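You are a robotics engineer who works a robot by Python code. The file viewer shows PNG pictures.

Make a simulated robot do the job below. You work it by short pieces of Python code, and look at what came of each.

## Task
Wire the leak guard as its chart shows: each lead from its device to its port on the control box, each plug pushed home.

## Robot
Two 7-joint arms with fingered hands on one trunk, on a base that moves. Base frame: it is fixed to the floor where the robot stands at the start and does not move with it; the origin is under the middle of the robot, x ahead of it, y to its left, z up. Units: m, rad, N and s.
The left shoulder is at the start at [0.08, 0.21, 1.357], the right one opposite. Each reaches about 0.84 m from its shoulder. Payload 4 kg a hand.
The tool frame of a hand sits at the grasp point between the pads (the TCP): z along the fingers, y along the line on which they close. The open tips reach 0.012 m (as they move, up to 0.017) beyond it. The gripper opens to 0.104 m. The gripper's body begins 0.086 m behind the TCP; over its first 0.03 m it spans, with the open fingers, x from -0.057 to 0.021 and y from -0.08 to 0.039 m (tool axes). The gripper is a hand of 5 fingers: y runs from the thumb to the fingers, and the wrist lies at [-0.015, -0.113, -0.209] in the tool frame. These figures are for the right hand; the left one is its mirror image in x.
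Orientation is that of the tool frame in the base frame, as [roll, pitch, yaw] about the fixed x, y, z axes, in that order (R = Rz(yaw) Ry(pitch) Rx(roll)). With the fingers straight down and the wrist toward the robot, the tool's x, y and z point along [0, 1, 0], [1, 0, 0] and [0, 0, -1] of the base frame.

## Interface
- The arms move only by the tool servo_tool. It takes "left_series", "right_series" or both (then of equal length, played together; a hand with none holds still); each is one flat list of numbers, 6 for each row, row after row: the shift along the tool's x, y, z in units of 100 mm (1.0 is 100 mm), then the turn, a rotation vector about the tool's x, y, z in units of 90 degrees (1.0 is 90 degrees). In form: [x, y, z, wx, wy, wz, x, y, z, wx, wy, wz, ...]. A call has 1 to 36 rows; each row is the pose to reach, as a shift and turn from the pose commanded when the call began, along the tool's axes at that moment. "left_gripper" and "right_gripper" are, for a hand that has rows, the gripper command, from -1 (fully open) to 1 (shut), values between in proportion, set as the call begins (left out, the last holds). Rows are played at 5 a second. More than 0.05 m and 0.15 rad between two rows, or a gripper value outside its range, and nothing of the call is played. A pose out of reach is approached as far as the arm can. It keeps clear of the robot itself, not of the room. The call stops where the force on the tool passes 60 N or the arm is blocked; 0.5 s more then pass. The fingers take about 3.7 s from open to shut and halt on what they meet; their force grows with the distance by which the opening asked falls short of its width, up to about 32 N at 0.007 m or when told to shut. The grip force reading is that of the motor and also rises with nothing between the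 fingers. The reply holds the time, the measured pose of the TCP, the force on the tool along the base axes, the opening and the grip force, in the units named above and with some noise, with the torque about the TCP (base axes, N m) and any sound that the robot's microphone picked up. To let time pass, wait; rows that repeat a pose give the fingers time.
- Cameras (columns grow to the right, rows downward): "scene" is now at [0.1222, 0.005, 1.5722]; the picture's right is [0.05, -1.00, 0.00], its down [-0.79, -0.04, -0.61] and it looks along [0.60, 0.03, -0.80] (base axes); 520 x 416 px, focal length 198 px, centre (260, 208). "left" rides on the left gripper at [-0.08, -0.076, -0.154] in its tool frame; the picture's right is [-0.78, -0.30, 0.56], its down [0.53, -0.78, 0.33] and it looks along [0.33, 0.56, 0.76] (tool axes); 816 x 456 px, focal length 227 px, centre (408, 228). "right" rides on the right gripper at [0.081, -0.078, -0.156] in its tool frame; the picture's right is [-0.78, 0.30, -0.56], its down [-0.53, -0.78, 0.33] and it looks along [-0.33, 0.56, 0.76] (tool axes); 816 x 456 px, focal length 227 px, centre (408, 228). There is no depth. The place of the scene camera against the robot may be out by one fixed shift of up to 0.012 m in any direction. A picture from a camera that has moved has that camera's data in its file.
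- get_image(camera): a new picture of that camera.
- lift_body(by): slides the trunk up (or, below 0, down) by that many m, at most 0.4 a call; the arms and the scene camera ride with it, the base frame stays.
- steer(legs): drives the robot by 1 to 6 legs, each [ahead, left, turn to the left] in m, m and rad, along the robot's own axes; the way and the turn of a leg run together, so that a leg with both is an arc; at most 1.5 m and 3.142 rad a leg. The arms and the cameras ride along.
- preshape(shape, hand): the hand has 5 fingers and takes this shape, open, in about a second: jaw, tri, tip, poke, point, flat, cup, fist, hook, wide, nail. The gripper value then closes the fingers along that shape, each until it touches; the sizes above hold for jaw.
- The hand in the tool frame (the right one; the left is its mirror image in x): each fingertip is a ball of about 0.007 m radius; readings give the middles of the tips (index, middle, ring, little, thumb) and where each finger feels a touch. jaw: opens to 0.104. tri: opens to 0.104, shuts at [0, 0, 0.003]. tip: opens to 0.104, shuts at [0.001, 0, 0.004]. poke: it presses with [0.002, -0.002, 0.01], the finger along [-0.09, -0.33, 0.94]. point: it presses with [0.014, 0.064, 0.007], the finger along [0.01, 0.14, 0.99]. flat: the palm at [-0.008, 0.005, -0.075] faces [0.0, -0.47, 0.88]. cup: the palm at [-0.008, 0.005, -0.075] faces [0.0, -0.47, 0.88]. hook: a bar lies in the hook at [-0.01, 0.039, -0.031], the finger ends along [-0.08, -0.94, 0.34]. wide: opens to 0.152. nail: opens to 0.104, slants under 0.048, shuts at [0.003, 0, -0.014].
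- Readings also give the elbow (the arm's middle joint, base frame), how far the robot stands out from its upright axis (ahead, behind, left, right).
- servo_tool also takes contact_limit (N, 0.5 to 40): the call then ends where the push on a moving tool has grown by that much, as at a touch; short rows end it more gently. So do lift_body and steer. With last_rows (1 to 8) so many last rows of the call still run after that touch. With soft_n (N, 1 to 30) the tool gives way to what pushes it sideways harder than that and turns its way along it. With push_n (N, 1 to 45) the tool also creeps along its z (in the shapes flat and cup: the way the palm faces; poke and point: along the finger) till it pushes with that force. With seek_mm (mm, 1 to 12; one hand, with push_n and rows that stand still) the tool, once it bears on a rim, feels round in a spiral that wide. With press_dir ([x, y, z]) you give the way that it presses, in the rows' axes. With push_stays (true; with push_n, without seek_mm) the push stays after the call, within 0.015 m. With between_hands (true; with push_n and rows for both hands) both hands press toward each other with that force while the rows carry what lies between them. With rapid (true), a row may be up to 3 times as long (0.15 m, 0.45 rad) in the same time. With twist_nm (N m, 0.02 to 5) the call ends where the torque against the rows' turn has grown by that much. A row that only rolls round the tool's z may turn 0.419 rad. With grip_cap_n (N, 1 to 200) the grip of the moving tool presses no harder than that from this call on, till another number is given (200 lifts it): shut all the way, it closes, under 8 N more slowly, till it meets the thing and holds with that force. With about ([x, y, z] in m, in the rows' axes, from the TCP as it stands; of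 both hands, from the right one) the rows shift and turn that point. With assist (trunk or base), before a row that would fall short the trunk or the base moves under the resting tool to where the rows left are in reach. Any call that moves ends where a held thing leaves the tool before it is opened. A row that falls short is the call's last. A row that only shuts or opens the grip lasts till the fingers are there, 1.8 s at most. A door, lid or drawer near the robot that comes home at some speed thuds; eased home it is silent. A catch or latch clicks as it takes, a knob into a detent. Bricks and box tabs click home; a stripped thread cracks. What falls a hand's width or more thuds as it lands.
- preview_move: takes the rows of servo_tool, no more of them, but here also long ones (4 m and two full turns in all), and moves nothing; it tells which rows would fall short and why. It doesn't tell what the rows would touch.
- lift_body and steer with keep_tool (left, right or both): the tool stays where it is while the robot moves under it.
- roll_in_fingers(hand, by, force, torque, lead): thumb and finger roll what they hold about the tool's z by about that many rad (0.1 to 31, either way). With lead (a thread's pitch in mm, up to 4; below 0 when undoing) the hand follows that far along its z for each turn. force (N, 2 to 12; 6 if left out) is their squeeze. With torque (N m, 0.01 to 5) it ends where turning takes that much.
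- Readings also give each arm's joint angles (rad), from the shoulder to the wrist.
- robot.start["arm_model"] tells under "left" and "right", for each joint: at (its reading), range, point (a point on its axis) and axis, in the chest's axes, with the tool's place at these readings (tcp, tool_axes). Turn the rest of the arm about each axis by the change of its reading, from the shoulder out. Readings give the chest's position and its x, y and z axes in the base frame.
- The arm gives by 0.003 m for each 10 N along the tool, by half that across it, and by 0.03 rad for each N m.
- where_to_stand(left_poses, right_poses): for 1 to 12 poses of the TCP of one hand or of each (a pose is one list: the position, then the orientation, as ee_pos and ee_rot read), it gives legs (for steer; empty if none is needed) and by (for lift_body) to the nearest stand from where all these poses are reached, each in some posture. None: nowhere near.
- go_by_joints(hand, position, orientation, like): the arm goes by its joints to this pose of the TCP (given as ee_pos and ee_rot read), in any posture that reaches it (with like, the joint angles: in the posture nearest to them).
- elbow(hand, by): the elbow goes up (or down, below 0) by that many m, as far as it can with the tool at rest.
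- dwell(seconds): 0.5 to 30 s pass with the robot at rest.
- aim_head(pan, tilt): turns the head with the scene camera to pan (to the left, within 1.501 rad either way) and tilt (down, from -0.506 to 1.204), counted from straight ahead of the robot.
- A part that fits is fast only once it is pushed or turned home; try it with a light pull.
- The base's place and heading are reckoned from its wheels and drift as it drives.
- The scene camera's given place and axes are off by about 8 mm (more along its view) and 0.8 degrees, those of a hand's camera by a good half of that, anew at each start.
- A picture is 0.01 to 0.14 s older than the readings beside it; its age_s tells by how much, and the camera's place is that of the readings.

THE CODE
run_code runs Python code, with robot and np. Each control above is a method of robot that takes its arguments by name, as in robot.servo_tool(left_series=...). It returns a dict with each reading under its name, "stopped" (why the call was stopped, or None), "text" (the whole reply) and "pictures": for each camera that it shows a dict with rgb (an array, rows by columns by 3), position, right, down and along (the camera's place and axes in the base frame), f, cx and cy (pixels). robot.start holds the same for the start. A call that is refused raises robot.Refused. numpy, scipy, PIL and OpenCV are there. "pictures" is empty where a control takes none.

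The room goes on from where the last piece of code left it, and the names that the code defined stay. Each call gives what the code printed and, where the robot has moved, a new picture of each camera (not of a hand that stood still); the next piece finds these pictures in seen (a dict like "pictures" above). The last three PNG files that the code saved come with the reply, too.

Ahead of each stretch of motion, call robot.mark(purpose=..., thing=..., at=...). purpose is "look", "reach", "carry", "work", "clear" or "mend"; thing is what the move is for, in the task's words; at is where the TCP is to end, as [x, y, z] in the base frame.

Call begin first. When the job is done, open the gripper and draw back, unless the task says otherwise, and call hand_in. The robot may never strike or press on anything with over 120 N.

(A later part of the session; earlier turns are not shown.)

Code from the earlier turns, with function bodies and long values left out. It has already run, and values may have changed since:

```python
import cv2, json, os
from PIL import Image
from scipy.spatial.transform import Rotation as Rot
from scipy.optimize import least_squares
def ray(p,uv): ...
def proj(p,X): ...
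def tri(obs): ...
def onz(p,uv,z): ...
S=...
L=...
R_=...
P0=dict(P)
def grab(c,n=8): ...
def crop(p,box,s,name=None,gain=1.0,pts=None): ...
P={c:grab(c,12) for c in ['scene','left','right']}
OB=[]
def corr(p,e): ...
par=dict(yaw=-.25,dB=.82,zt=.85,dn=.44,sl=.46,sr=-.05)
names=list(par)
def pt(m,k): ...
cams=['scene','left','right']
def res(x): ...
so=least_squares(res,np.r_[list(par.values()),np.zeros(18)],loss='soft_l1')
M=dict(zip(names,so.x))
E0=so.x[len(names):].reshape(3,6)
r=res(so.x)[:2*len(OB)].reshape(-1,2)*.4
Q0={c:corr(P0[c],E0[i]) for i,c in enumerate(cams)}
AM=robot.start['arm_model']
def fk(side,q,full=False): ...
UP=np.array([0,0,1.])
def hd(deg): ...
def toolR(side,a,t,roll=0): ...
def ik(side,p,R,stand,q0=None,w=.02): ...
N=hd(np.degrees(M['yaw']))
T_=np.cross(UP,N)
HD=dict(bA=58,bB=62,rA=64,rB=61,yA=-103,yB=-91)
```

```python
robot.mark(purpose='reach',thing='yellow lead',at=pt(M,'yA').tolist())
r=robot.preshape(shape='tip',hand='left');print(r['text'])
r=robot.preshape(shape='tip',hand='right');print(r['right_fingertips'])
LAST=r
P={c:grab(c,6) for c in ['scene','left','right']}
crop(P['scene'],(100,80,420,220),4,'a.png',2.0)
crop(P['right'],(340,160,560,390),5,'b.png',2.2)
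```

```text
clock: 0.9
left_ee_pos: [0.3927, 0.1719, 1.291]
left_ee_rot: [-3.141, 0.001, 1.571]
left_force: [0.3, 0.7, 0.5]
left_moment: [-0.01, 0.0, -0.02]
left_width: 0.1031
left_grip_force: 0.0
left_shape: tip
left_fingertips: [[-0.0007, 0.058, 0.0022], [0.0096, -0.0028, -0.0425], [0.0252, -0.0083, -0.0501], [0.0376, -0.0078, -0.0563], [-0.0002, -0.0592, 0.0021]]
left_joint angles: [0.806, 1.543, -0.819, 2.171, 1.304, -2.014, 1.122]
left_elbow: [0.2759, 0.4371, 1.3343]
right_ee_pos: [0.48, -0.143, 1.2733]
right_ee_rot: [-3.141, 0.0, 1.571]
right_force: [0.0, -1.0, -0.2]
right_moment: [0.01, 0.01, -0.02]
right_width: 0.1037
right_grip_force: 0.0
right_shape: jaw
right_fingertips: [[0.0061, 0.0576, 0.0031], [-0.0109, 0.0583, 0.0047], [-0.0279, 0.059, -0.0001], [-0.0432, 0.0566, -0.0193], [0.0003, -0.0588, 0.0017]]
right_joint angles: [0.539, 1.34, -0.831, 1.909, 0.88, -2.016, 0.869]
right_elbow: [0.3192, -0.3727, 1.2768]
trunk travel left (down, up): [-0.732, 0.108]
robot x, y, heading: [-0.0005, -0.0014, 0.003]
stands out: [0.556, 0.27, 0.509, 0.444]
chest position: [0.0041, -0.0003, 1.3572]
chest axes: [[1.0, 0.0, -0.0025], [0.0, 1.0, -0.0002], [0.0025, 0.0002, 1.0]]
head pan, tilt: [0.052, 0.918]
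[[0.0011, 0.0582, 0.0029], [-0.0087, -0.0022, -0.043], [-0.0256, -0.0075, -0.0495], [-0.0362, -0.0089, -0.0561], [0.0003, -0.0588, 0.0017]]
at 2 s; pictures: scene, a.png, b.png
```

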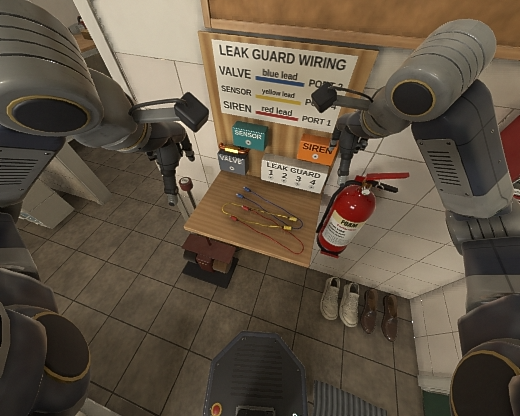

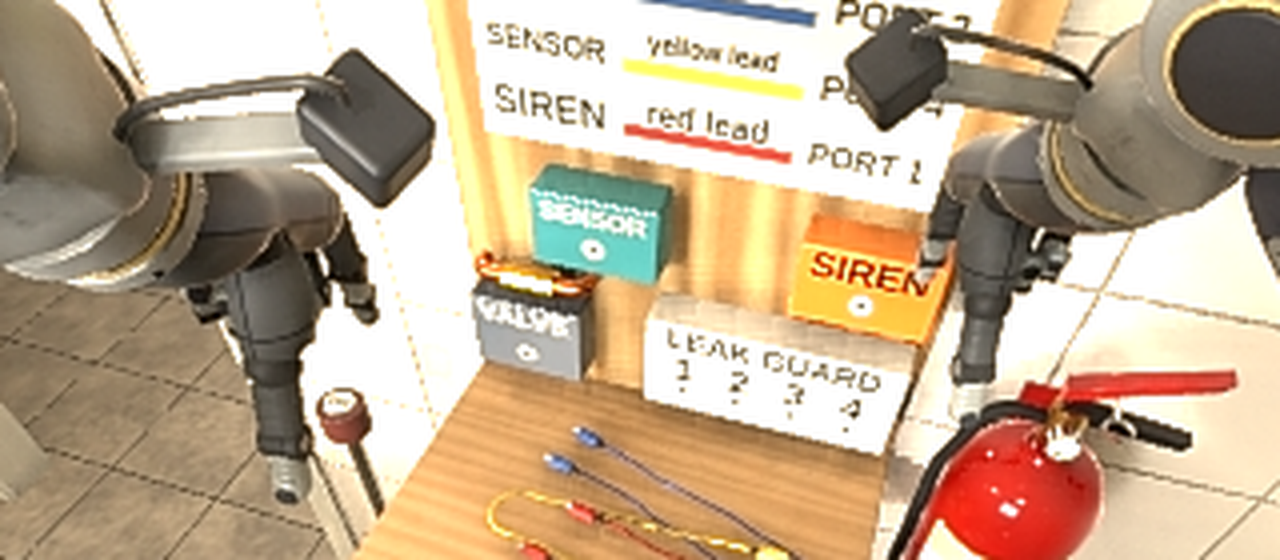

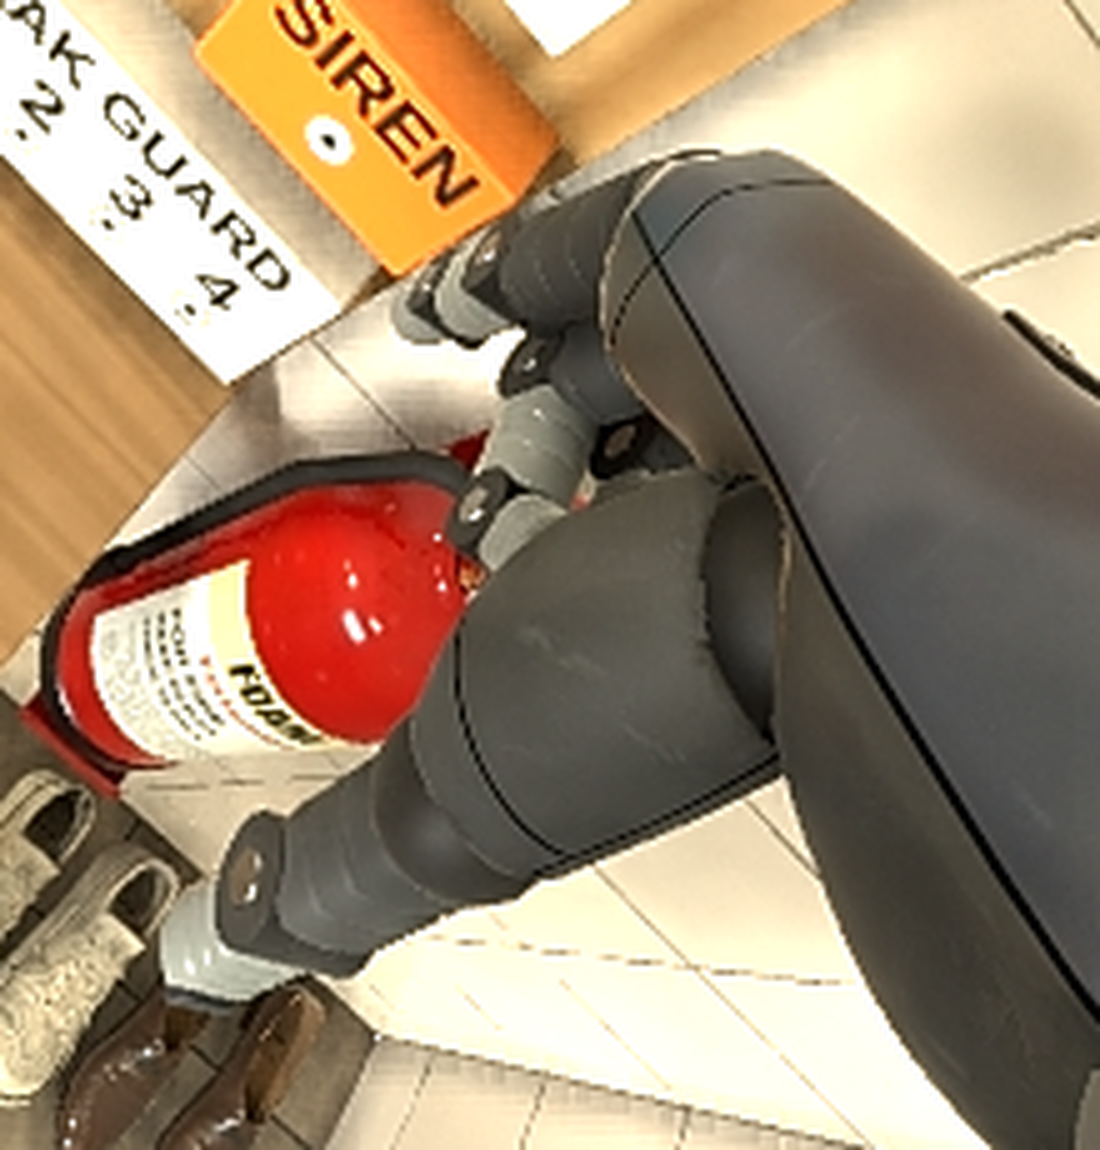

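```python
import time
TILT=38
def best(side,p,R,st):
    Rz=Rot.from_euler('z',st[2]).as_matrix();pc=Rz.T@(p-np.array([st[0],st[1],1.3572+st[3]]))-[.004,0,0];Rc=Rz.T@R
    rg=np.array(AM[side]['range']);q,e,mg,el=ik(side,p,R,st)
    return q,e,mg,el
t0=time.time()
for d0,s0,yw,dz in [(.16,.19,0,-.08),(.16,.19,0,-.16),(.14,.19,0,-.2),(.2,.19,0,-.12)]:
    st=np.r_[(N*d0+T_*s0)[:2],M['yaw']+yw,dz];print('stand',st)
    for side,ks in dict(right=['rB','valve','p2','siren'],left=['sensor','p4']).items():
        for k in ks:
            for roll in ([0] if k in HD else [0,30,60]):
                if k in HD: p=pt(M,k);R=toolR(side,hd(HD[k]),TILT)
                else: p=pt(M,k)-.018*N;R=toolR(side,N,TILT,roll*(1 if side=='right' else -1))
                q,e,mg,el=ik(side,p,R,st);print(side,k,roll,np.round(q,2),round(e,3),round(mg,2),np.round([el@N,el@T_,el[2]],2))
print(time.time()-t0)
```

```text
stand [ 0.2029  0.1432 -0.2564 -0.08  ]
right rB 0 [ 0.77 -0.63 -1.09  1.76 -0.36 -0.58  0.66] 0.001 0.52 [0.09 0.1  1.04]
right valve 0 [-0.94  1.26 -1.06  0.03  0.21 -1.49  2.89] 0.308 0.0 [0.42 0.2  1.18]
right valve 30 [-0.7   1.06 -0.62  0.56 -0.02 -1.46  3.  ] 0.001 0.0 [0.44 0.13 1.12]
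right valve 60 [-0.6   0.73 -0.25  1.03 -0.04 -1.19  2.93] 0.001 0.07 [0.39 0.08 1.04]
right p2 0 [-0.27  0.64 -0.64  1.17 -0.53 -1.79  2.48] 0.001 0.22 [0.4  0.01 1.03]
right p2 30 [-0.17  0.48 -0.38  1.46 -0.27 -1.57  2.44] 0.001 0.44 [ 0.36 -0.01  1.  ]
right p2 60 [ 0.01  0.35 -0.25  1.56  0.21 -1.34  2.35] 0.001 0.65 [ 0.32 -0.03  0.99]
right siren 0 [-0.08  0.74 -0.47  1.6  -0.61 -1.98  1.94] 0.001 0.02 [ 0.43 -0.01  1.04]
right siren 30 [-0.04  0.72 -0.18  1.73 -0.2  -1.96  2.03] 0.001 0.05 [ 0.42 -0.02  1.04]
right siren 60 [ 0.13  0.66 -0.03  1.74  0.33 -1.88  2.18] 0.001 0.13 [ 0.4  -0.04  1.03]
left sensor 0 [-0.34  0.79 -0.34  1.46 -0.72 -2.01  2.  ] 0.001 0.0 [0.43 0.34 1.05]
left sensor 30 [-0.19  0.77 -0.23  1.65 -0.25 -1.99  2.18] 0.001 0.02 [0.43 0.37 1.05]
left sensor 60 [-0.04  0.67 -0.06  1.74  0.24 -1.85  2.32] 0.001 0.16 [0.41 0.39 1.03]
left p4 0 [-0.94  1.26 -1.05  0.03  0.2  -1.48  2.89] 0.329 0.0 [0.42 0.18 1.18]
left p4 30 [-0.71  1.07 -0.6   0.53 -0.04 -1.44  3.  ] 0.001 0.0 [0.44 0.24 1.12]
left p4 60 [-0.61  0.73 -0.25  1.01 -0.04 -1.18  2.93] 0.001 0.07 [0.39 0.3  1.04]
stand [ 0.2029  0.1432 -0.2564 -0.16  ]
right rB 0 [-0.01 -0.06 -0.89  1.97 -0.43 -1.13  1.37] 0.001 0.59 [ 0.21 -0.04  0.9 ]
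right valve 0 [-0.95  1.39 -1.06  0.03  0.2  -1.62  2.8 ] 0.186 0.0 [0.42 0.21 1.13]
right valve 30 [-0.69  1.13 -0.55  0.7  -0.06 -1.65  2.91] 0.001 0.09 [0.45 0.14 1.06]
right valve 60 [-0.6   0.82 -0.24  1.15 -0.02 -1.41  2.9 ] 0.001 0.11 [0.41 0.09 0.98]
right p2 0 [-0.28  0.74 -0.58  1.31 -0.55 -1.94  2.32] 0.001 0.06 [0.42 0.02 0.96]
right p2 30 [-0.21  0.62 -0.32  1.56 -0.26 -1.79  2.35] 0.001 0.22 [0.39 0.01 0.94]
right p2 60 [-0.05  0.49 -0.18  1.68  0.21 -1.59  2.39] 0.001 0.42 [ 0.36 -0.02  0.92]
right siren 0 [-0.33  0.89 -0.12  1.6  -0.86 -2.01  1.64] 0.001 0.0 [0.45 0.05 0.99]
right siren 30 [-0.46  1.    0.38  1.69 -0.68 -2.01  1.62] 0.001 0.0 [0.45 0.09 1.02]
right siren 60 [ 0.31  0.92 -0.28  1.71  0.57 -2.01  2.41] 0.001 0.0 [ 0.45 -0.1   1.  ]
left sensor 0 [-0.54  0.96 -0.03  1.46 -0.98 -2.01  1.73] 0.001 0.0 [0.44 0.28 1.01]
left sensor 30 [-0.6   1.02  0.33  1.61 -0.73 -2.01  1.78] 0.001 0.0 [0.44 0.26 1.02]
left sensor 60 [ 0.11  0.93 -0.27  1.72  0.45 -2.01  2.52] 0.001 0.0 [0.46 0.43 1.  ]
left p4 0 [-0.95  1.38 -1.05  0.03  0.2  -1.61  2.8 ] 0.205 0.0 [0.42 0.17 1.13]
left p4 30 [-0.69  1.14 -0.56  0.68 -0.05 -1.63  2.92] 0.001 0.09 [0.45 0.24 1.06]
left p4 60 [-0.61  0.83 -0.24  1.13 -0.02 -1.4   2.9 ] 0.001 0.1 [0.41 0.29 0.98]
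stand [ 0.1836  0.1483 -0.2564 -0.2   ]
right rB 0 [-0.13  0.12 -0.79  2.01 -0.32 -1.3   1.38] 0.001 0.55 [ 0.24 -0.03  0.86]
right valve 0 [-0.92  1.45 -1.06  0.03  0.2  -1.63  2.73] 0.224 0.0 [0.41 0.21 1.11]
right valve 30 [-0.67  1.25 -0.57  0.62 -0.   -1.66  2.86] 0.001 0.14 [0.44 0.15 1.05]
right valve 60 [-0.59  0.94 -0.23  1.09  0.01 -1.46  2.86] 0.001 0.14 [0.41 0.1  0.96]
right p2 0 [-0.28  0.85 -0.57  1.27 -0.52 -1.97  2.25] 0.001 0.03 [0.43 0.03 0.95]
right p2 30 [-0.23  0.75 -0.28  1.51 -0.24 -1.85  2.31] 0.001 0.15 [0.4  0.02 0.93]
right p2 60 [-0.09  0.63 -0.12  1.63  0.21 -1.68  2.38] 0.001 0.33 [ 0.38 -0.01  0.9 ]
right siren 0 [-0.33  1.04 -0.09  1.49 -0.87 -2.01  1.59] 0.001 0.0 [0.45 0.06 0.99]
right siren 30 [-0.45  1.15  0.39  1.56 -0.74 -2.01  1.59] 0.001 0.0 [0.45 0.1  1.02]
right siren 60 [ 0.33  1.08 -0.33  1.59  0.65 -2.01  2.46] 0.001 0.0 [ 0.46 -0.11  1.  ]
left sensor 0 [-0.52  1.1  -0.03  1.34 -0.98 -2.01  1.69] 0.001 0.0 [0.44 0.27 1.  ]
left sensor 30 [-0.58  1.17  0.34  1.48 -0.78 -2.01  1.75] 0.001 0.0 [0.44 0.25 1.02]
left sensor 60 [ 0.16  1.09 -0.33  1.59  0.55 -2.01  2.57] 0.001 0.0 [0.47 0.45 1.  ]
left p4 0 [-0.92  1.45 -1.05  0.03  0.19 -1.62  2.74] 0.242 0.0 [0.41 0.17 1.11]
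left p4 30 [-0.68  1.25 -0.58  0.6   0.01 -1.64  2.87] 0.001 0.13 [0.44 0.23 1.05]
left p4 60 [-0.59  0.94 -0.23  1.08  0.01 -1.45  2.87] 0.001 0.13 [0.41 0.28 0.96]
stand [ 0.2416  0.1331 -0.2564 -0.12  ]
right rB 0 [ 0.7  -0.85 -1.02  1.94 -0.42 -0.58  0.55] 0.002 0.3 [0.09 0.12 1.05]
right valve 0 [-1.    1.32 -1.04  0.03  0.21 -1.64  2.89] 0.101 0.0 [0.45 0.21 1.15]
right valve 30 [-0.72  0.98 -0.52  0.84 -0.13 -1.68  2.97] 0.001 0.03 [0.46 0.13 1.06]
right valve 60 [-0.63  0.68 -0.27  1.25 -0.06 -1.38  2.97] 0.001 0.03 [0.42 0.08 0.99]
right p2 0 [-0.28  0.59 -0.62  1.4  -0.6  -1.94  2.39] 0.001 0.06 [0.43 0.01 0.98]
right p2 30 [-0.18  0.45 -0.39  1.67 -0.29 -1.75  2.41] 0.001 0.26 [ 0.39 -0.01  0.96]
right p2 60 [ 0.03  0.3  -0.29  1.78  0.19 -1.5   2.4 ] 0.001 0.51 [ 0.35 -0.03  0.95]
right siren 0 [-0.38  0.71 -0.1   1.76 -0.91 -2.01  1.66] 0.001 0.0 [0.45 0.05 1.  ]
right siren 30 [-0.54  0.82  0.42  1.87 -0.66 -2.01  1.63] 0.001 0.0 [0.45 0.09 1.02]
right siren 60 [ 0.35  0.73 -0.29  1.9   0.53 -2.01  2.38] 0.001 0.0 [ 0.45 -0.09  1.  ]
left sensor 0 [-0.64  0.78  0.02  1.62 -1.05 -2.01  1.75] 0.001 0.0 [0.44 0.28 1.01]
left sensor 30 [-0.69  0.84  0.38  1.8  -0.74 -2.01  1.79] 0.001 0.0 [0.44 0.26 1.02]
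left sensor 60 [ 0.12  0.73 -0.27  1.9   0.39 -2.01  2.5 ] 0.001 0.0 [0.46 0.43 1.  ]
left p4 0 [-1.    1.31 -1.04  0.03  0.21 -1.64  2.89] 0.121 0.0 [0.45 0.17 1.15]
left p4 30 [-0.72  0.99 -0.52  0.82 -0.13 -1.66  2.98] 0.001 0.03 [0.46 0.25 1.06]
left p4 60 [-0.63  0.68 -0.27  1.24 -0.06 -1.37  2.97] 0.001 0.03 [0.42 0.3  0.99]
2.3416543006896973
at 2 s; pictures: none, as the robot has not moved
```

```python
def chk(d0,s0,yw,dz,D,rolls=(15,35)):
    st=np.r_[(N*d0+T_*s0)[:2],M['yaw']+yw,dz];print('stand',st)
    for side,ks in D.items():
        for k in ks:
            for roll in ([0] if k in HD else rolls):
                if k in HD: p=pt(M,k);R=toolR(side,hd(HD[k]),TILT)
                else: p=pt(M,k)-.018*N;R=toolR(side,N,TILT,roll*(1 if side=='right' else -1))
                q,e,mg,el=ik(side,p,R,st,q0=[-.1,.6,-.5,1.4,-.1,-1.3,1.8]);print(' ',side,k,roll,np.round(q,2),round(e,3),round(mg,2),np.round([el@N,el@T_,el[2]],2))
    return st
stA=chk(.14,.05,-.05,-.06,dict(left=['yA','p4']))
stB=chk(.13,.21,.17,-.06,dict(right=['bA','bB','rA','rB','valve','p2','p1','siren'],left=['yB','sensor']))
stB=chk(.14,.29,0.02,-.06,dict(right=['bA','bB','rA','rB','valve','p2','p1','siren'],left=['yB','sensor']))
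def B(d,s,z): return N*d+T_*s+UP*z
def toB(p): return np.array([p@N,p@T_,p[2]])
print(ik('right',B(.48,-.19,1.06),toolR('right',hd(60),TILT),stA,q0=LAST['right_joint angles']))
```

```text
stand [ 0.1481  0.0129 -0.3064 -0.06  ]
  left yA 0 [ 0.05 -0.04 -0.27  1.63  0.41 -0.78  0.36] 0.001 0.94 [0.2  0.26 1.  ]
  left p4 15 [-0.45  0.78 -0.48  0.92 -0.37 -1.63  2.71] 0.0 0.29 [0.41 0.17 1.07]
  left p4 35 [-0.35  0.63 -0.37  1.17 -0.23 -1.48  2.69] 0.0 0.31 [0.38 0.2  1.05]
stand [ 0.179   0.1702 -0.0864 -0.06  ]
  right bA 0 [ 0.12  0.27 -0.59  1.34 -0.13 -0.72  1.28] 0.0 1.22 [0.31 0.01 1.  ]
  right bB 0 [ 0.06  0.15 -0.54  1.46 -0.15 -0.72  1.21] 0.0 1.1 [0.27 0.01 1.  ]
  right rA 0 [-0.07 -0.12 -0.24  1.69 -0.03 -0.69  0.91] 0.001 0.87 [ 0.19 -0.    1.  ]
  right rB 0 [-0.24 -0.25 -0.33  1.79 -0.44 -0.71  1.39] 0.0 0.78 [ 0.16 -0.03  1.01]
  right valve 15 [-0.62  1.08 -0.49  0.39 -0.26 -1.53  2.92] 0.001 0.08 [0.43 0.19 1.14]
  right valve 35 [-0.48  0.84 -0.36  0.85 -0.23 -1.45  2.9 ] 0.0 0.1 [0.41 0.14 1.08]
  right p2 15 [-0.02  0.45 -0.41  1.4  -0.49 -1.59  2.38] 0.0 0.42 [0.36 0.03 1.02]
  right p2 35 [ 0.06  0.37 -0.27  1.53 -0.21 -1.46  2.33] 0.0 0.55 [0.33 0.02 1.01]
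  right p1 15 [-0.16  0.56 -0.44  1.25 -0.46 -1.65  2.53] 0.0 0.36 [0.38 0.05 1.03]
  right p1 35 [-0.07  0.45 -0.31  1.43 -0.24 -1.49  2.49] 0.0 0.51 [0.35 0.04 1.02]
  right siren 15 [ 0.18  0.64 -0.29  1.73 -0.41 -1.9   1.91] 0.0 0.11 [0.41 0.01 1.05]
  right siren 35 [ 0.24  0.64 -0.12  1.76 -0.09 -1.89  1.97] 0.0 0.11 [0.41 0.   1.05]
  left yB 0 [-0.39  0.34 -0.85  1.32 -0.35 -0.85  1.74] 0.0 1.15 [0.26 0.43 1.01]
  left sensor 15 [-0.39  0.95 -0.44  1.21 -0.31 -1.85  2.28] 0.0 0.16 [0.4  0.39 1.11]
  left sensor 35 [-0.32  0.89 -0.3   1.34 -0.09 -1.77  2.33] 0.0 0.23 [0.39 0.4  1.09]
stand [ 0.209   0.245  -0.2364 -0.06  ]
  right bA 0 [ 0.19  0.25 -0.6   1.37  0.09 -0.69  0.98] 0.001 1.2 [0.28 0.06 1.  ]
  right bB 0 [ 0.1   0.1  -0.49  1.5   0.1  -0.71  0.84] 0.001 1.06 [0.23 0.07 1.  ]
  right rA 0 [-0.05 -0.14 -0.15  1.71  0.3  -0.73  0.5 ] 0.001 0.86 [0.16 0.07 1.  ]
  right rB 0 [-0.34 -0.33 -0.11  1.85 -0.08 -0.63  0.98] 0.001 0.72 [0.11 0.04 1.02]
  right valve 15 [-0.58  0.91 -0.49  0.71 -0.32 -1.59  2.79] 0.001 0.21 [0.41 0.2  1.1 ]
  right valve 35 [-0.46  0.73 -0.38  1.03 -0.21 -1.46  2.77] 0.0 0.23 [0.39 0.16 1.06]
  right p2 15 [ 0.01  0.43 -0.41  1.42 -0.45 -1.49  2.24] 0.0 0.52 [0.33 0.07 1.02]
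  right p2 35 [ 0.09  0.39 -0.27  1.5  -0.13 -1.4   2.16] 0.0 0.6 [0.32 0.07 1.01]
  right p1 15 [-0.12  0.51 -0.46  1.32 -0.45 -1.56  2.39] 0.0 0.44 [0.35 0.09 1.03]
  right p1 35 [-0.04  0.44 -0.32  1.45 -0.18 -1.43  2.33] 0.0 0.57 [0.33 0.08 1.02]
  right siren 15 [ 0.21  0.67 -0.29  1.68 -0.31 -1.8   1.81] 0.0 0.21 [0.39 0.04 1.05]
  right siren 35 [ 0.27  0.7  -0.13  1.66  0.01 -1.83  1.86] 0.0 0.18 [0.39 0.04 1.06]
  left yB 0 [-0.53  0.46 -0.83  1.19 -0.42 -0.97  2.01] 0.0 1.0 [0.33 0.45 1.02]
  left sensor 15 [-0.42  0.95 -0.43  1.2  -0.36 -1.95  2.4 ] 0.0 0.06 [0.43 0.42 1.11]
  left sensor 35 [-0.35  0.86 -0.29  1.39 -0.17 -1.86  2.46] 0.0 0.15 [0.42 0.44 1.09]
(array([ 1.0568, -0.0247, -0.2861,  2.3362,  0.8505, -1.8173,  0.1113]), np.float64(0.0008105705339069598), np.float64(0.18978013782954894), array([ 0.1473, -0.1859,  0.998 ]))
at 2 s; pictures: none, as the robot has not moved
```

```python
from scipy.spatial.transform import Slerp
from scipy.interpolate import PchipInterpolator
def pose(side,r=None):
    r=r or LAST; return np.array(r[side+'_ee_pos']),Rot.from_euler('xyz',r[side+'_ee_rot']).as_matrix()
def G(w): return float(np.clip(1-2*w/.104,-1,1))
def dense(p0,R0,wps):
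    ps=[p0]+[np.array(w[0]) for w in wps];rv=[np.zeros(3)]+[Rot.from_matrix(R0.T@w[1]).as_rotvec() for w in wps]
    X=np.c_[ps,rv];seg=np.maximum(np.linalg.norm(np.diff(X[:,:3],axis=0),axis=1)/.03,np.linalg.norm(np.diff(X[:,3:],axis=0),axis=1)/.13)+1e-4
    u=np.r_[0,np.cumsum(seg)];return PchipInterpolator(u/u[-1],X)
def mkrows(spec,step=.03,turn=.13,nmin=2,base=None):
    F={};Bs={}
    for s,w in spec.items():
        Bs[s]=base[s] if base else pose(s);F[s]=dense(*Bs[s],w)
    for n in range(nmin,37):
        u=np.linspace(0,1,n+1);u=.5*u+.5*(3*u**2-2*u**3);X={s:F[s](u) for s in F}
        if all(np.linalg.norm(np.diff(x[:,:3],axis=0),axis=1).max()<=step and np.linalg.norm(np.diff(x[:,3:],axis=0),axis=1).max()<=turn for x in X.values()):break
    return {s:np.c_[(X[s][1:,:3]-Bs[s][0])@Bs[s][1]*10,X[s][1:,3:]/(np.pi/2)] for s in F}
def show(r,sides):
    print('t',r['clock'],'stopped:',r['stopped'])
    for s in sides:
        print(' ',s,np.array(r[s+'_ee_pos']),'B',toB(np.array(r[s+'_ee_pos'])),'F(B)',np.round(toB(np.array(r[s+'_force'])),1),'w',r[s+'_width'],'g',r[s+'_grip_force'],'q',r[s+'_joint angles'])
    known=[k for k in robot.start]
    for l in r['text'].split('\n'):
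        if l.split(':')[0] not in known: print('  >',l)
def move(spec,grip={},step=.03,turn=.13,nmin=2,hold=0,**kw):
    global LAST
    rows=mkrows(spec,step,turn,nmin);a={}
    for s in rows:
        x=np.r_[rows[s],np.repeat(rows[s][-1:],hold,0)];a[s+'_series']=x.ravel().tolist()
        if s in grip:a[s+'_gripper']=grip[s]
    LAST=robot.servo_tool(**a,**kw);show(LAST,spec)
    for s in spec:
        p,R=pose(s);print('  err',s,np.round((p-spec[s][-1][0])*1000,1),np.round(np.degrees(Rot.from_matrix(R@spec[s][-1][1].T).as_rotvec()),2))
    return LAST
def prev(spec,**kw):
    rows=mkrows(spec,**kw);r=robot.preview_move(**{s+'_series':rows[s].ravel().tolist() for s in rows});print(len(list(rows.values())[0]),'rows:',r['text']);return r
def frm(st,p,R):
    Rz=Rot.from_euler('z',-st[2]).as_matrix();return Rz@(p-[st[0],st[1],st[3]]),Rz@R
spec=dict(right=[frm(stA,B(.48,-.19,1.06),toolR('right',hd(60),TILT))],left=[frm(stA,pt(M,'yA')+B(-.02,.02,.2),toolR('left',hd(-103),TILT))])
print(spec);prev(spec)
```

```text
{'right': [(array([ 0.3516, -0.2227,  1.12  ]), array([[ 0.1699,  0.9765,  0.1327],
       [ 0.7695, -0.2155,  0.6012],
       [ 0.6157, -0.    , -0.788 ]]))], 'left': [(array([0.4455, 0.0352, 1.129 ]), array([[-0.0625,  0.9968,  0.0489],
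       [ 0.7855,  0.0794, -0.6137],
       [-0.6157,  0.    , -0.788 ]]))]}
10 rows: every row is in reach
left fingertips at the last pose, as now bent (base frame): [[0.502, 0.037, 1.128], [0.438, 0.07, 1.161], [0.433, 0.087, 1.157], [0.431, 0.1, 1.156], [0.384, 0.028, 1.128]]
right fingertips at the last pose, as now bent (base frame): [[0.407, -0.233, 1.119], [0.34, -0.256, 1.149], [0.331, -0.271, 1.144], [0.329, -0.284, 1.142], [0.293, -0.209, 1.119]]
at 2 s; pictures: scene
```

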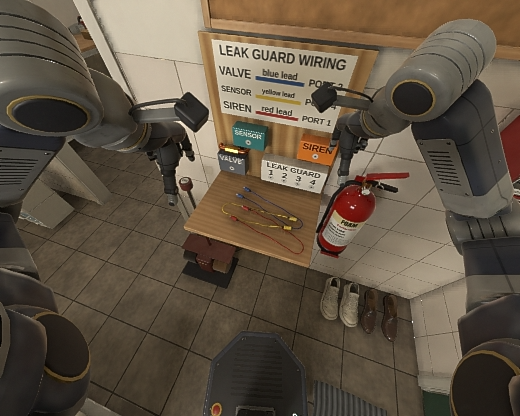

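```python
robot.mark(purpose='reach',thing='yellow lead',at=(pt(M,'yA')+B(-.02,.02,.2)).tolist())
move(spec,grip=dict(left=G(.036),right=G(.036)),step=.028)
LAST=robot.steer(legs=[[.145,.035,-.306]]);show(LAST,['left','right']);print(LAST['robot x, y, heading'])
V=[]
def snap(cs=('scene','left','right'),n=10):
    d={c:grab(c,n) for c in cs};d['r']=LAST;V.append(d);print('view',len(V)-1);return d
snap()
LAST=robot.lift_body(by=-.06);show(LAST,['left','right']);print(LAST['robot x, y, heading'],LAST['left_fingertips'],LAST['chest position'])
snap()
```

```text
t 4.9 stopped: None
  right [ 0.3507 -0.2224  1.1214] B [ 0.3956 -0.1262  1.1214] F(B) [ 1.  -0.4  0.9] w 0.0335 g 0.0 q [1.873, -0.051, -1.073, 2.342, 0.838, -1.854, 0.084]
  left [0.4452 0.0344 1.1293] B [0.4219 0.1462 1.1293] F(B) [-0.5  0.1 -0.5] w 0.0376 g 0.1 q [0.967, 0.89, -1.541, 2.14, 0.602, -1.129, 1.375]
  > left joints allow a turn about the tool's z of: [0.698, -1.745]
  > right joints allow a turn about the tool's z of: [2.094, -3.665]
  err right [-0.9  0.3  1.4] [-0.01  0.03 -0.07]
  err left [-0.3 -0.8  0.3] [ 0.12  0.08 -0.13]
t 7.0 stopped: None
  left [ 0.5838 -0.0872  1.1293] B [0.5868 0.0637 1.1293] F(B) [ 0.1  0.2 -0.6] w 0.0376 g 0.0 q [0.965, 0.892, -1.539, 2.142, 0.606, -1.131, 1.375]
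  right [ 0.4162 -0.3057  1.12  ] B [ 0.4801 -0.1902  1.12  ] F(B) [ 0.2 -0.   0.3] w 0.0335 g 0.0 q [1.873, -0.052, -1.073, 2.344, 0.836, -1.854, 0.082]
[0.1466, 0.0121, -0.305]
view 0
t 8.3 stopped: None
  left [ 0.5824 -0.0874  1.0705] B [0.5855 0.0631 1.0705] F(B) [ 0.2 -0.5 -1.5] w 0.0376 g 0.0 q [0.963, 0.897, -1.534, 2.142, 0.611, -1.131, 1.377]
  right [ 0.4166 -0.3039  1.0599] B [ 0.48   -0.1883  1.0599] F(B) [-0.8 -0.3 -0.3] w 0.0335 g 0.0 q [1.881, -0.051, -1.086, 2.344, 0.836, -1.852, 0.086]
[0.1465, 0.0121, -0.305] [[-0.0006, 0.0243, 0.004], [0.009, -0.0037, -0.0467], [0.0244, -0.0066, -0.0566], [0.0357, -0.0084, -0.063], [-0.0012, -0.0264, 0.0033]] [0.1505, 0.0123, 1.2965]
view 1
at 8 s; pictures: scene, right, left
```

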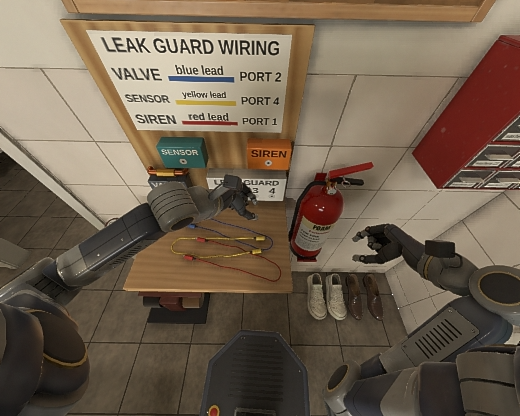

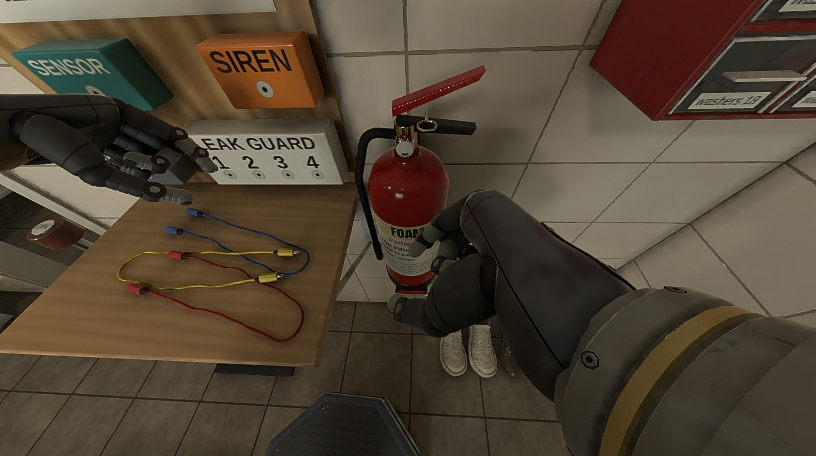

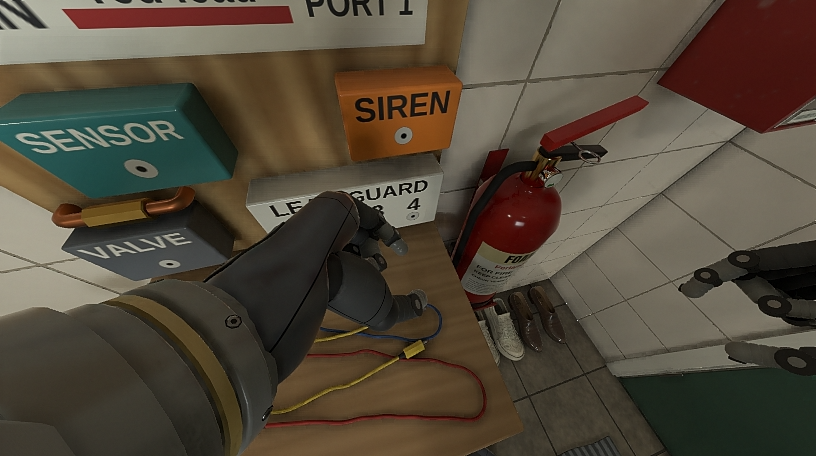

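```python
EC={c:E0[i].copy() for i,c in enumerate(cams)}
def C(i,c): return corr(V[i][c],EC[c])
def tiles(items,name,r=12,s=10,cols=5,gain=1.3):
    ims=[]
    for p,uv,lab in items:
        x,y=int(round(uv[0])),int(round(uv[1]));im=np.array(crop(p,(x-r,y-r,x+r,y+r),s,gain=gain))
        cv2.drawMarker(im,(int((uv[0]-x+r)*s),int((uv[1]-y+r)*s)),(0,255,0),0,8,1)
        cv2.putText(im,f'{lab} {x-r},{y-r}',(2,12),0,.42,(255,0,255),1);ims.append(im)
    while len(ims)%cols: ims.append(np.zeros_like(ims[0]))
    Image.fromarray(np.vstack([np.hstack(ims[i:i+cols]) for i in range(0,len(ims),cols)])).save(name)
it=[(C(i,c),proj(C(i,c),pt(M,k)),f'{i}{c[0]} {k}') for i in (0,1) for c in ('left','right') for k in ['valve','sensor','siren','p2','p4']]
tiles(it,'a.png',r=16,s=8)
crop(V[1]['right'],(100,190,330,350),5.5,'b.png',1.5)
crop(V[1]['left'],(350,280,470,380),9,'c.png',1.5)
```

```text
at 8 s; pictures: a.png, b.png, c.png
```

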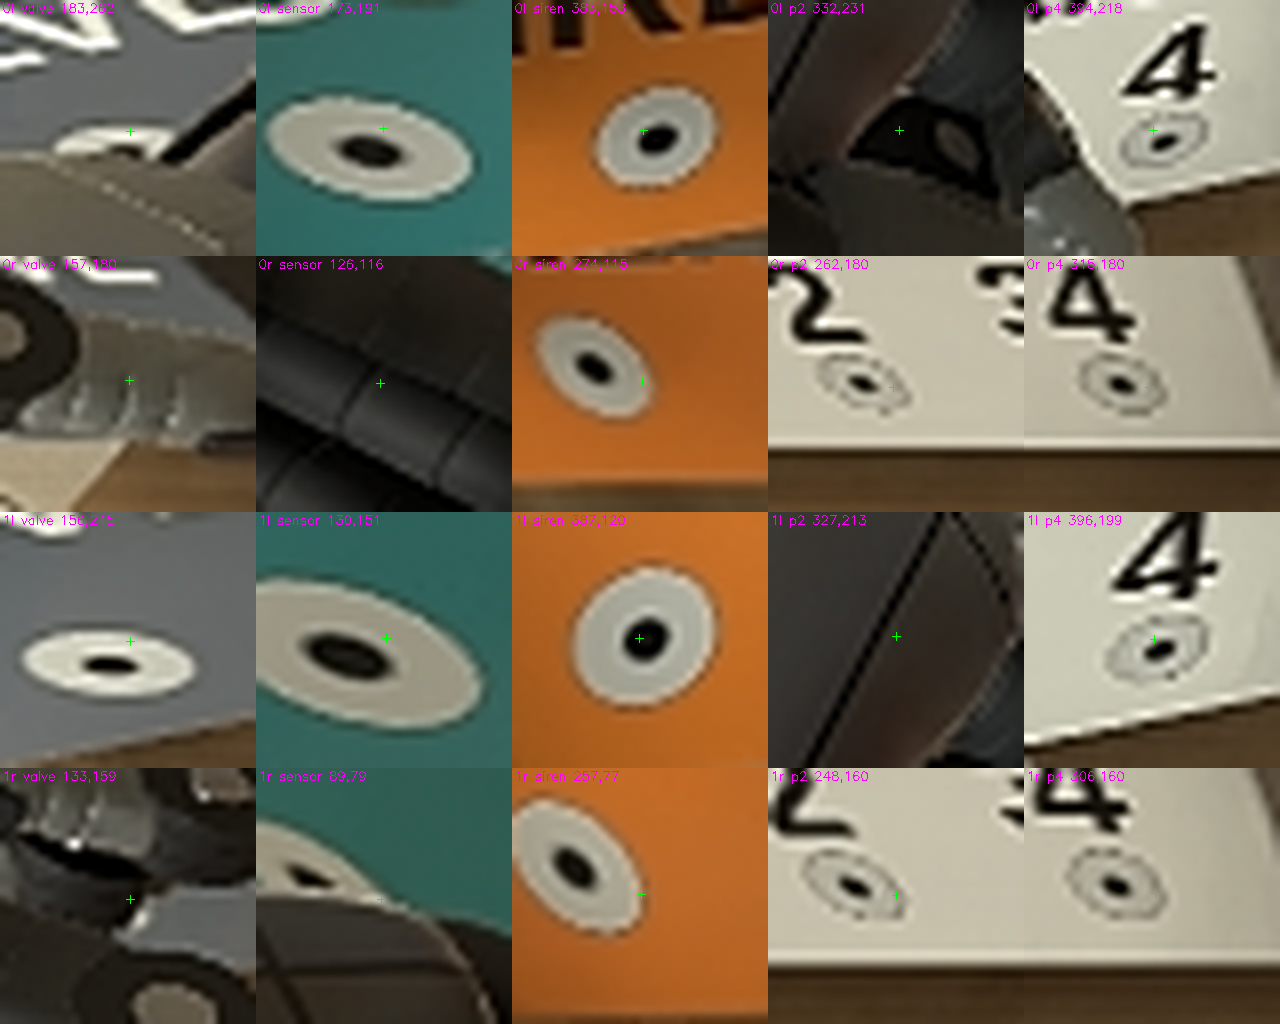

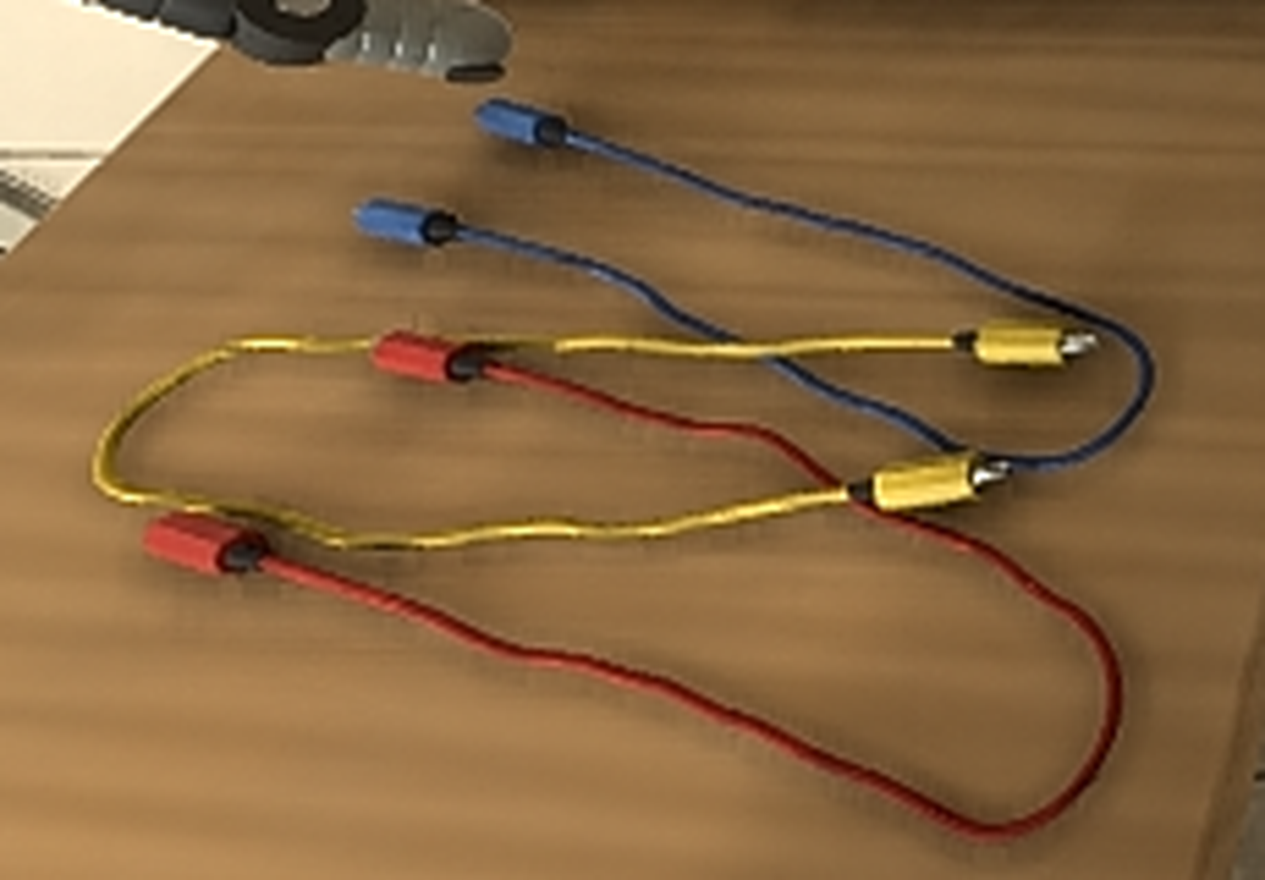

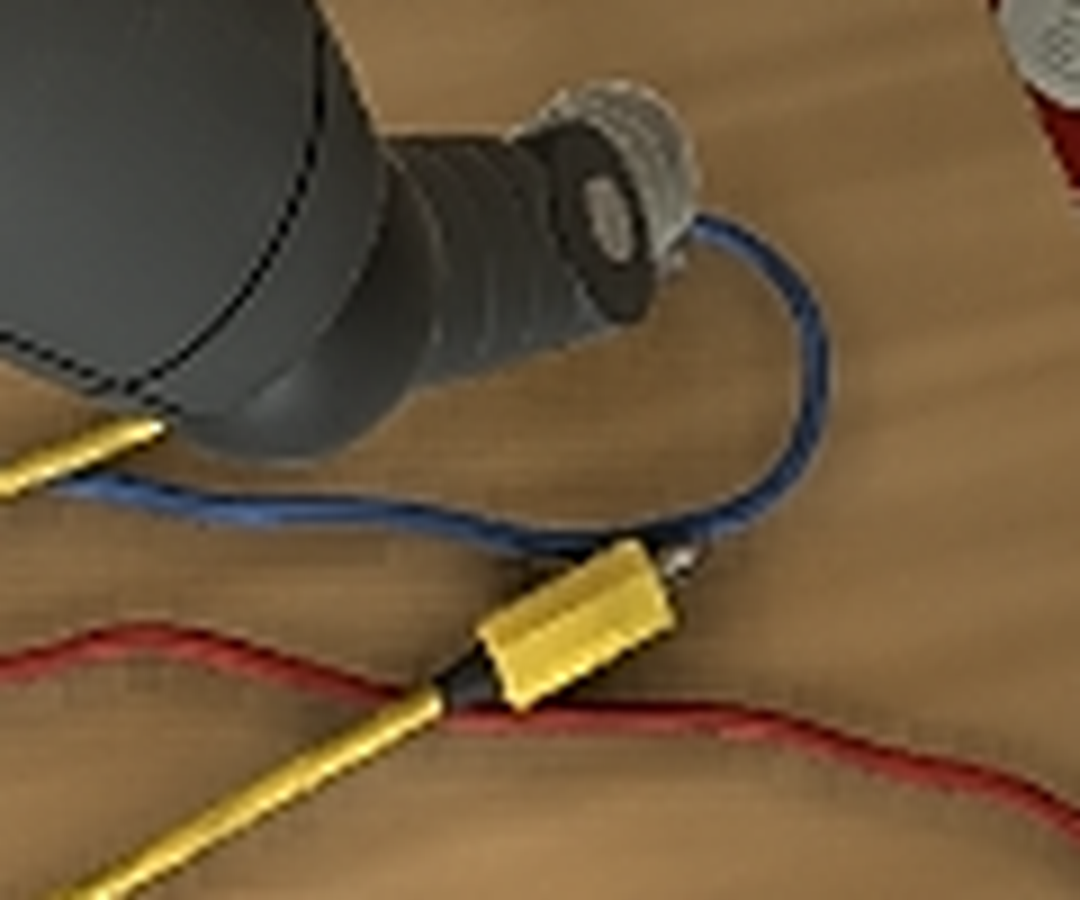

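```python
from scipy import ndimage as ndi
def dot(p,uv,r=8):
    g=np.asarray(p['rgb'],float).max(2);x,y=int(uv[0]),int(uv[1]);W=r+14
    g=np.pad(g,W+2,mode='edge')[y+2:y+2*W+3,x+2:x+2*W+3]
    bh=ndi.grey_closing(g,size=(9,9))-g;sm=ndi.gaussian_filter(bh,.8)
    yy,xx=np.mgrid[:g.shape[0],:g.shape[1]];d=np.hypot(xx-W,yy-W);sc=np.where(d<=r,sm,0)
    j,i=np.unravel_index(sc.argmax(),sc.shape);bg=g[j,i]+bh[j,i]
    lab,_=ndi.label(g<(bg+g[j,i])/2);m=ndi.binary_dilation(lab==lab[j,i],np.ones((3,3)))
    ring=ndi.binary_dilation(m)&~m;bg=np.percentile(g[ring],30)
    w=np.clip(bg-g,0,None)*m
    return np.array([(w*xx).sum()/w.sum()-W+x+.5,(w*yy).sum()/w.sum()-W+y+.5])
V.append(dict(P0,r=robot.start));VST={0:1,1:1,2:0}   # view -> stand
OBS=[(2,c,k,uv,.5) for c,k,uv in OB if k not in('sensor','valve','siren','p1','p2','p3','p4')]
OBS+=[(2,c,k,dot(P0[c],uv,1.5),.2) for c,k,uv in OB if k in('sensor','valve','siren','p1','p2','p3','p4')]
new=[(0,'left','sensor',(187.3,210)),(0,'left','siren',(403,170.4)),(0,'left','p4',(411.5,235.7)),(0,'right','siren',(284.3,129)),(0,'right','p2',(274,196)),(0,'right','p4',(327.3,196)),(0,'right','p3',(300.6,196)),
(1,'left','valve',(169.7,264)),(1,'left','sensor',(141.5,169)),(1,'left','siren',(403.7,136)),(1,'left','p4',(413,216.3)),(1,'right','siren',(264.8,89.5)),(1,'right','p2',(258.8,174.8)),(1,'right','p4',(317.6,174.8)),(1,'right','p3',(288,174.8)),(1,'right','p1',(230,174.8)),
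(1,'scene','sensor',(182,161)),(1,'scene','siren',(268.5,162.5)),(1,'scene','p4',(271.5,196.5))]
for k in ['sensor','siren']: new.append((0,'scene',k,proj(C(0,'scene'),pt(M,k))))
add=[(i,c,k,dot(V[i][c],uv,2),.2) for i,c,k,uv in new]
tiles([(V[i][c],uv,f'{i}{c[0]} {k}') for i,c,k,uv,_ in add],'a.png',r=10,s=10,cols=6)
crop(V[1]['scene'],(110,120,320,330),6,'b.png',1.3)
crop(V[1]['right'],(170,20,370,200),6,'c.png',1.3)
```

```text
Traceback (most recent call last):
  File "code12", line 15, in <module>
    OBS+=[(2,c,k,dot(P0[c],uv,1.5),.2) for c,k,uv in OB if k in('sensor','valve','siren','p1','p2','p3','p4')]
                 ~~~^^^^^^^^^^^^^^
  File "code12", line 5, in dot
    g=np.pad(g,W+2,mode='edge')[y+2:y+2*W+3,x+2:x+2*W+3]
      ~~~~~~^^^^^^^^^^^^^^^^^^^
TypeError: `pad_width` must be of integral type.
at 8 s; pictures: none, as the robot has not moved
```

```python
OBS+=[(2,c,k,dot(P0[c],uv,1),.25) for c,k,uv in OB if k in('sensor','valve','siren','p1','p2','p3','p4')]
new=[(0,'left','sensor',(187.3,210)),(0,'left','siren',(403,170.4)),(0,'left','p4',(411.5,235.7)),(0,'right','siren',(284.3,129)),(0,'right','p2',(274,196)),(0,'right','p4',(327.3,196)),(0,'right','p3',(300.6,196)),
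(1,'left','valve',(169.7,264)),(1,'left','sensor',(141.5,169)),(1,'left','siren',(403.7,136)),(1,'left','p4',(413,216.3)),(1,'right','siren',(264.8,89.5)),(1,'right','p2',(258.8,174.8)),(1,'right','p4',(317.6,174.8)),(1,'right','p3',(288,174.8)),(1,'right','p1',(230,174.8)),
(1,'scene','sensor',(182,161)),(1,'scene','siren',(268.5,162.5)),(1,'scene','p4',(271.5,196.5))]
for k in ['sensor','siren']: new.append((0,'scene',k,proj(C(0,'scene'),pt(M,k))))
add=[(i,c,k,dot(V[i][c],uv,2),.2) for i,c,k,uv in new]
tiles([(V[i][c],uv,f'{i}{c[0]} {k}') for i,c,k,uv,_ in add],'a.png',r=10,s=10,cols=6)
crop(V[1]['scene'],(110,120,320,330),6,'b.png',1.3)
crop(V[1]['right'],(170,20,370,200),6,'c.png',1.3)
```

```text
at 8 s; pictures: a.png, b.png, c.png
```

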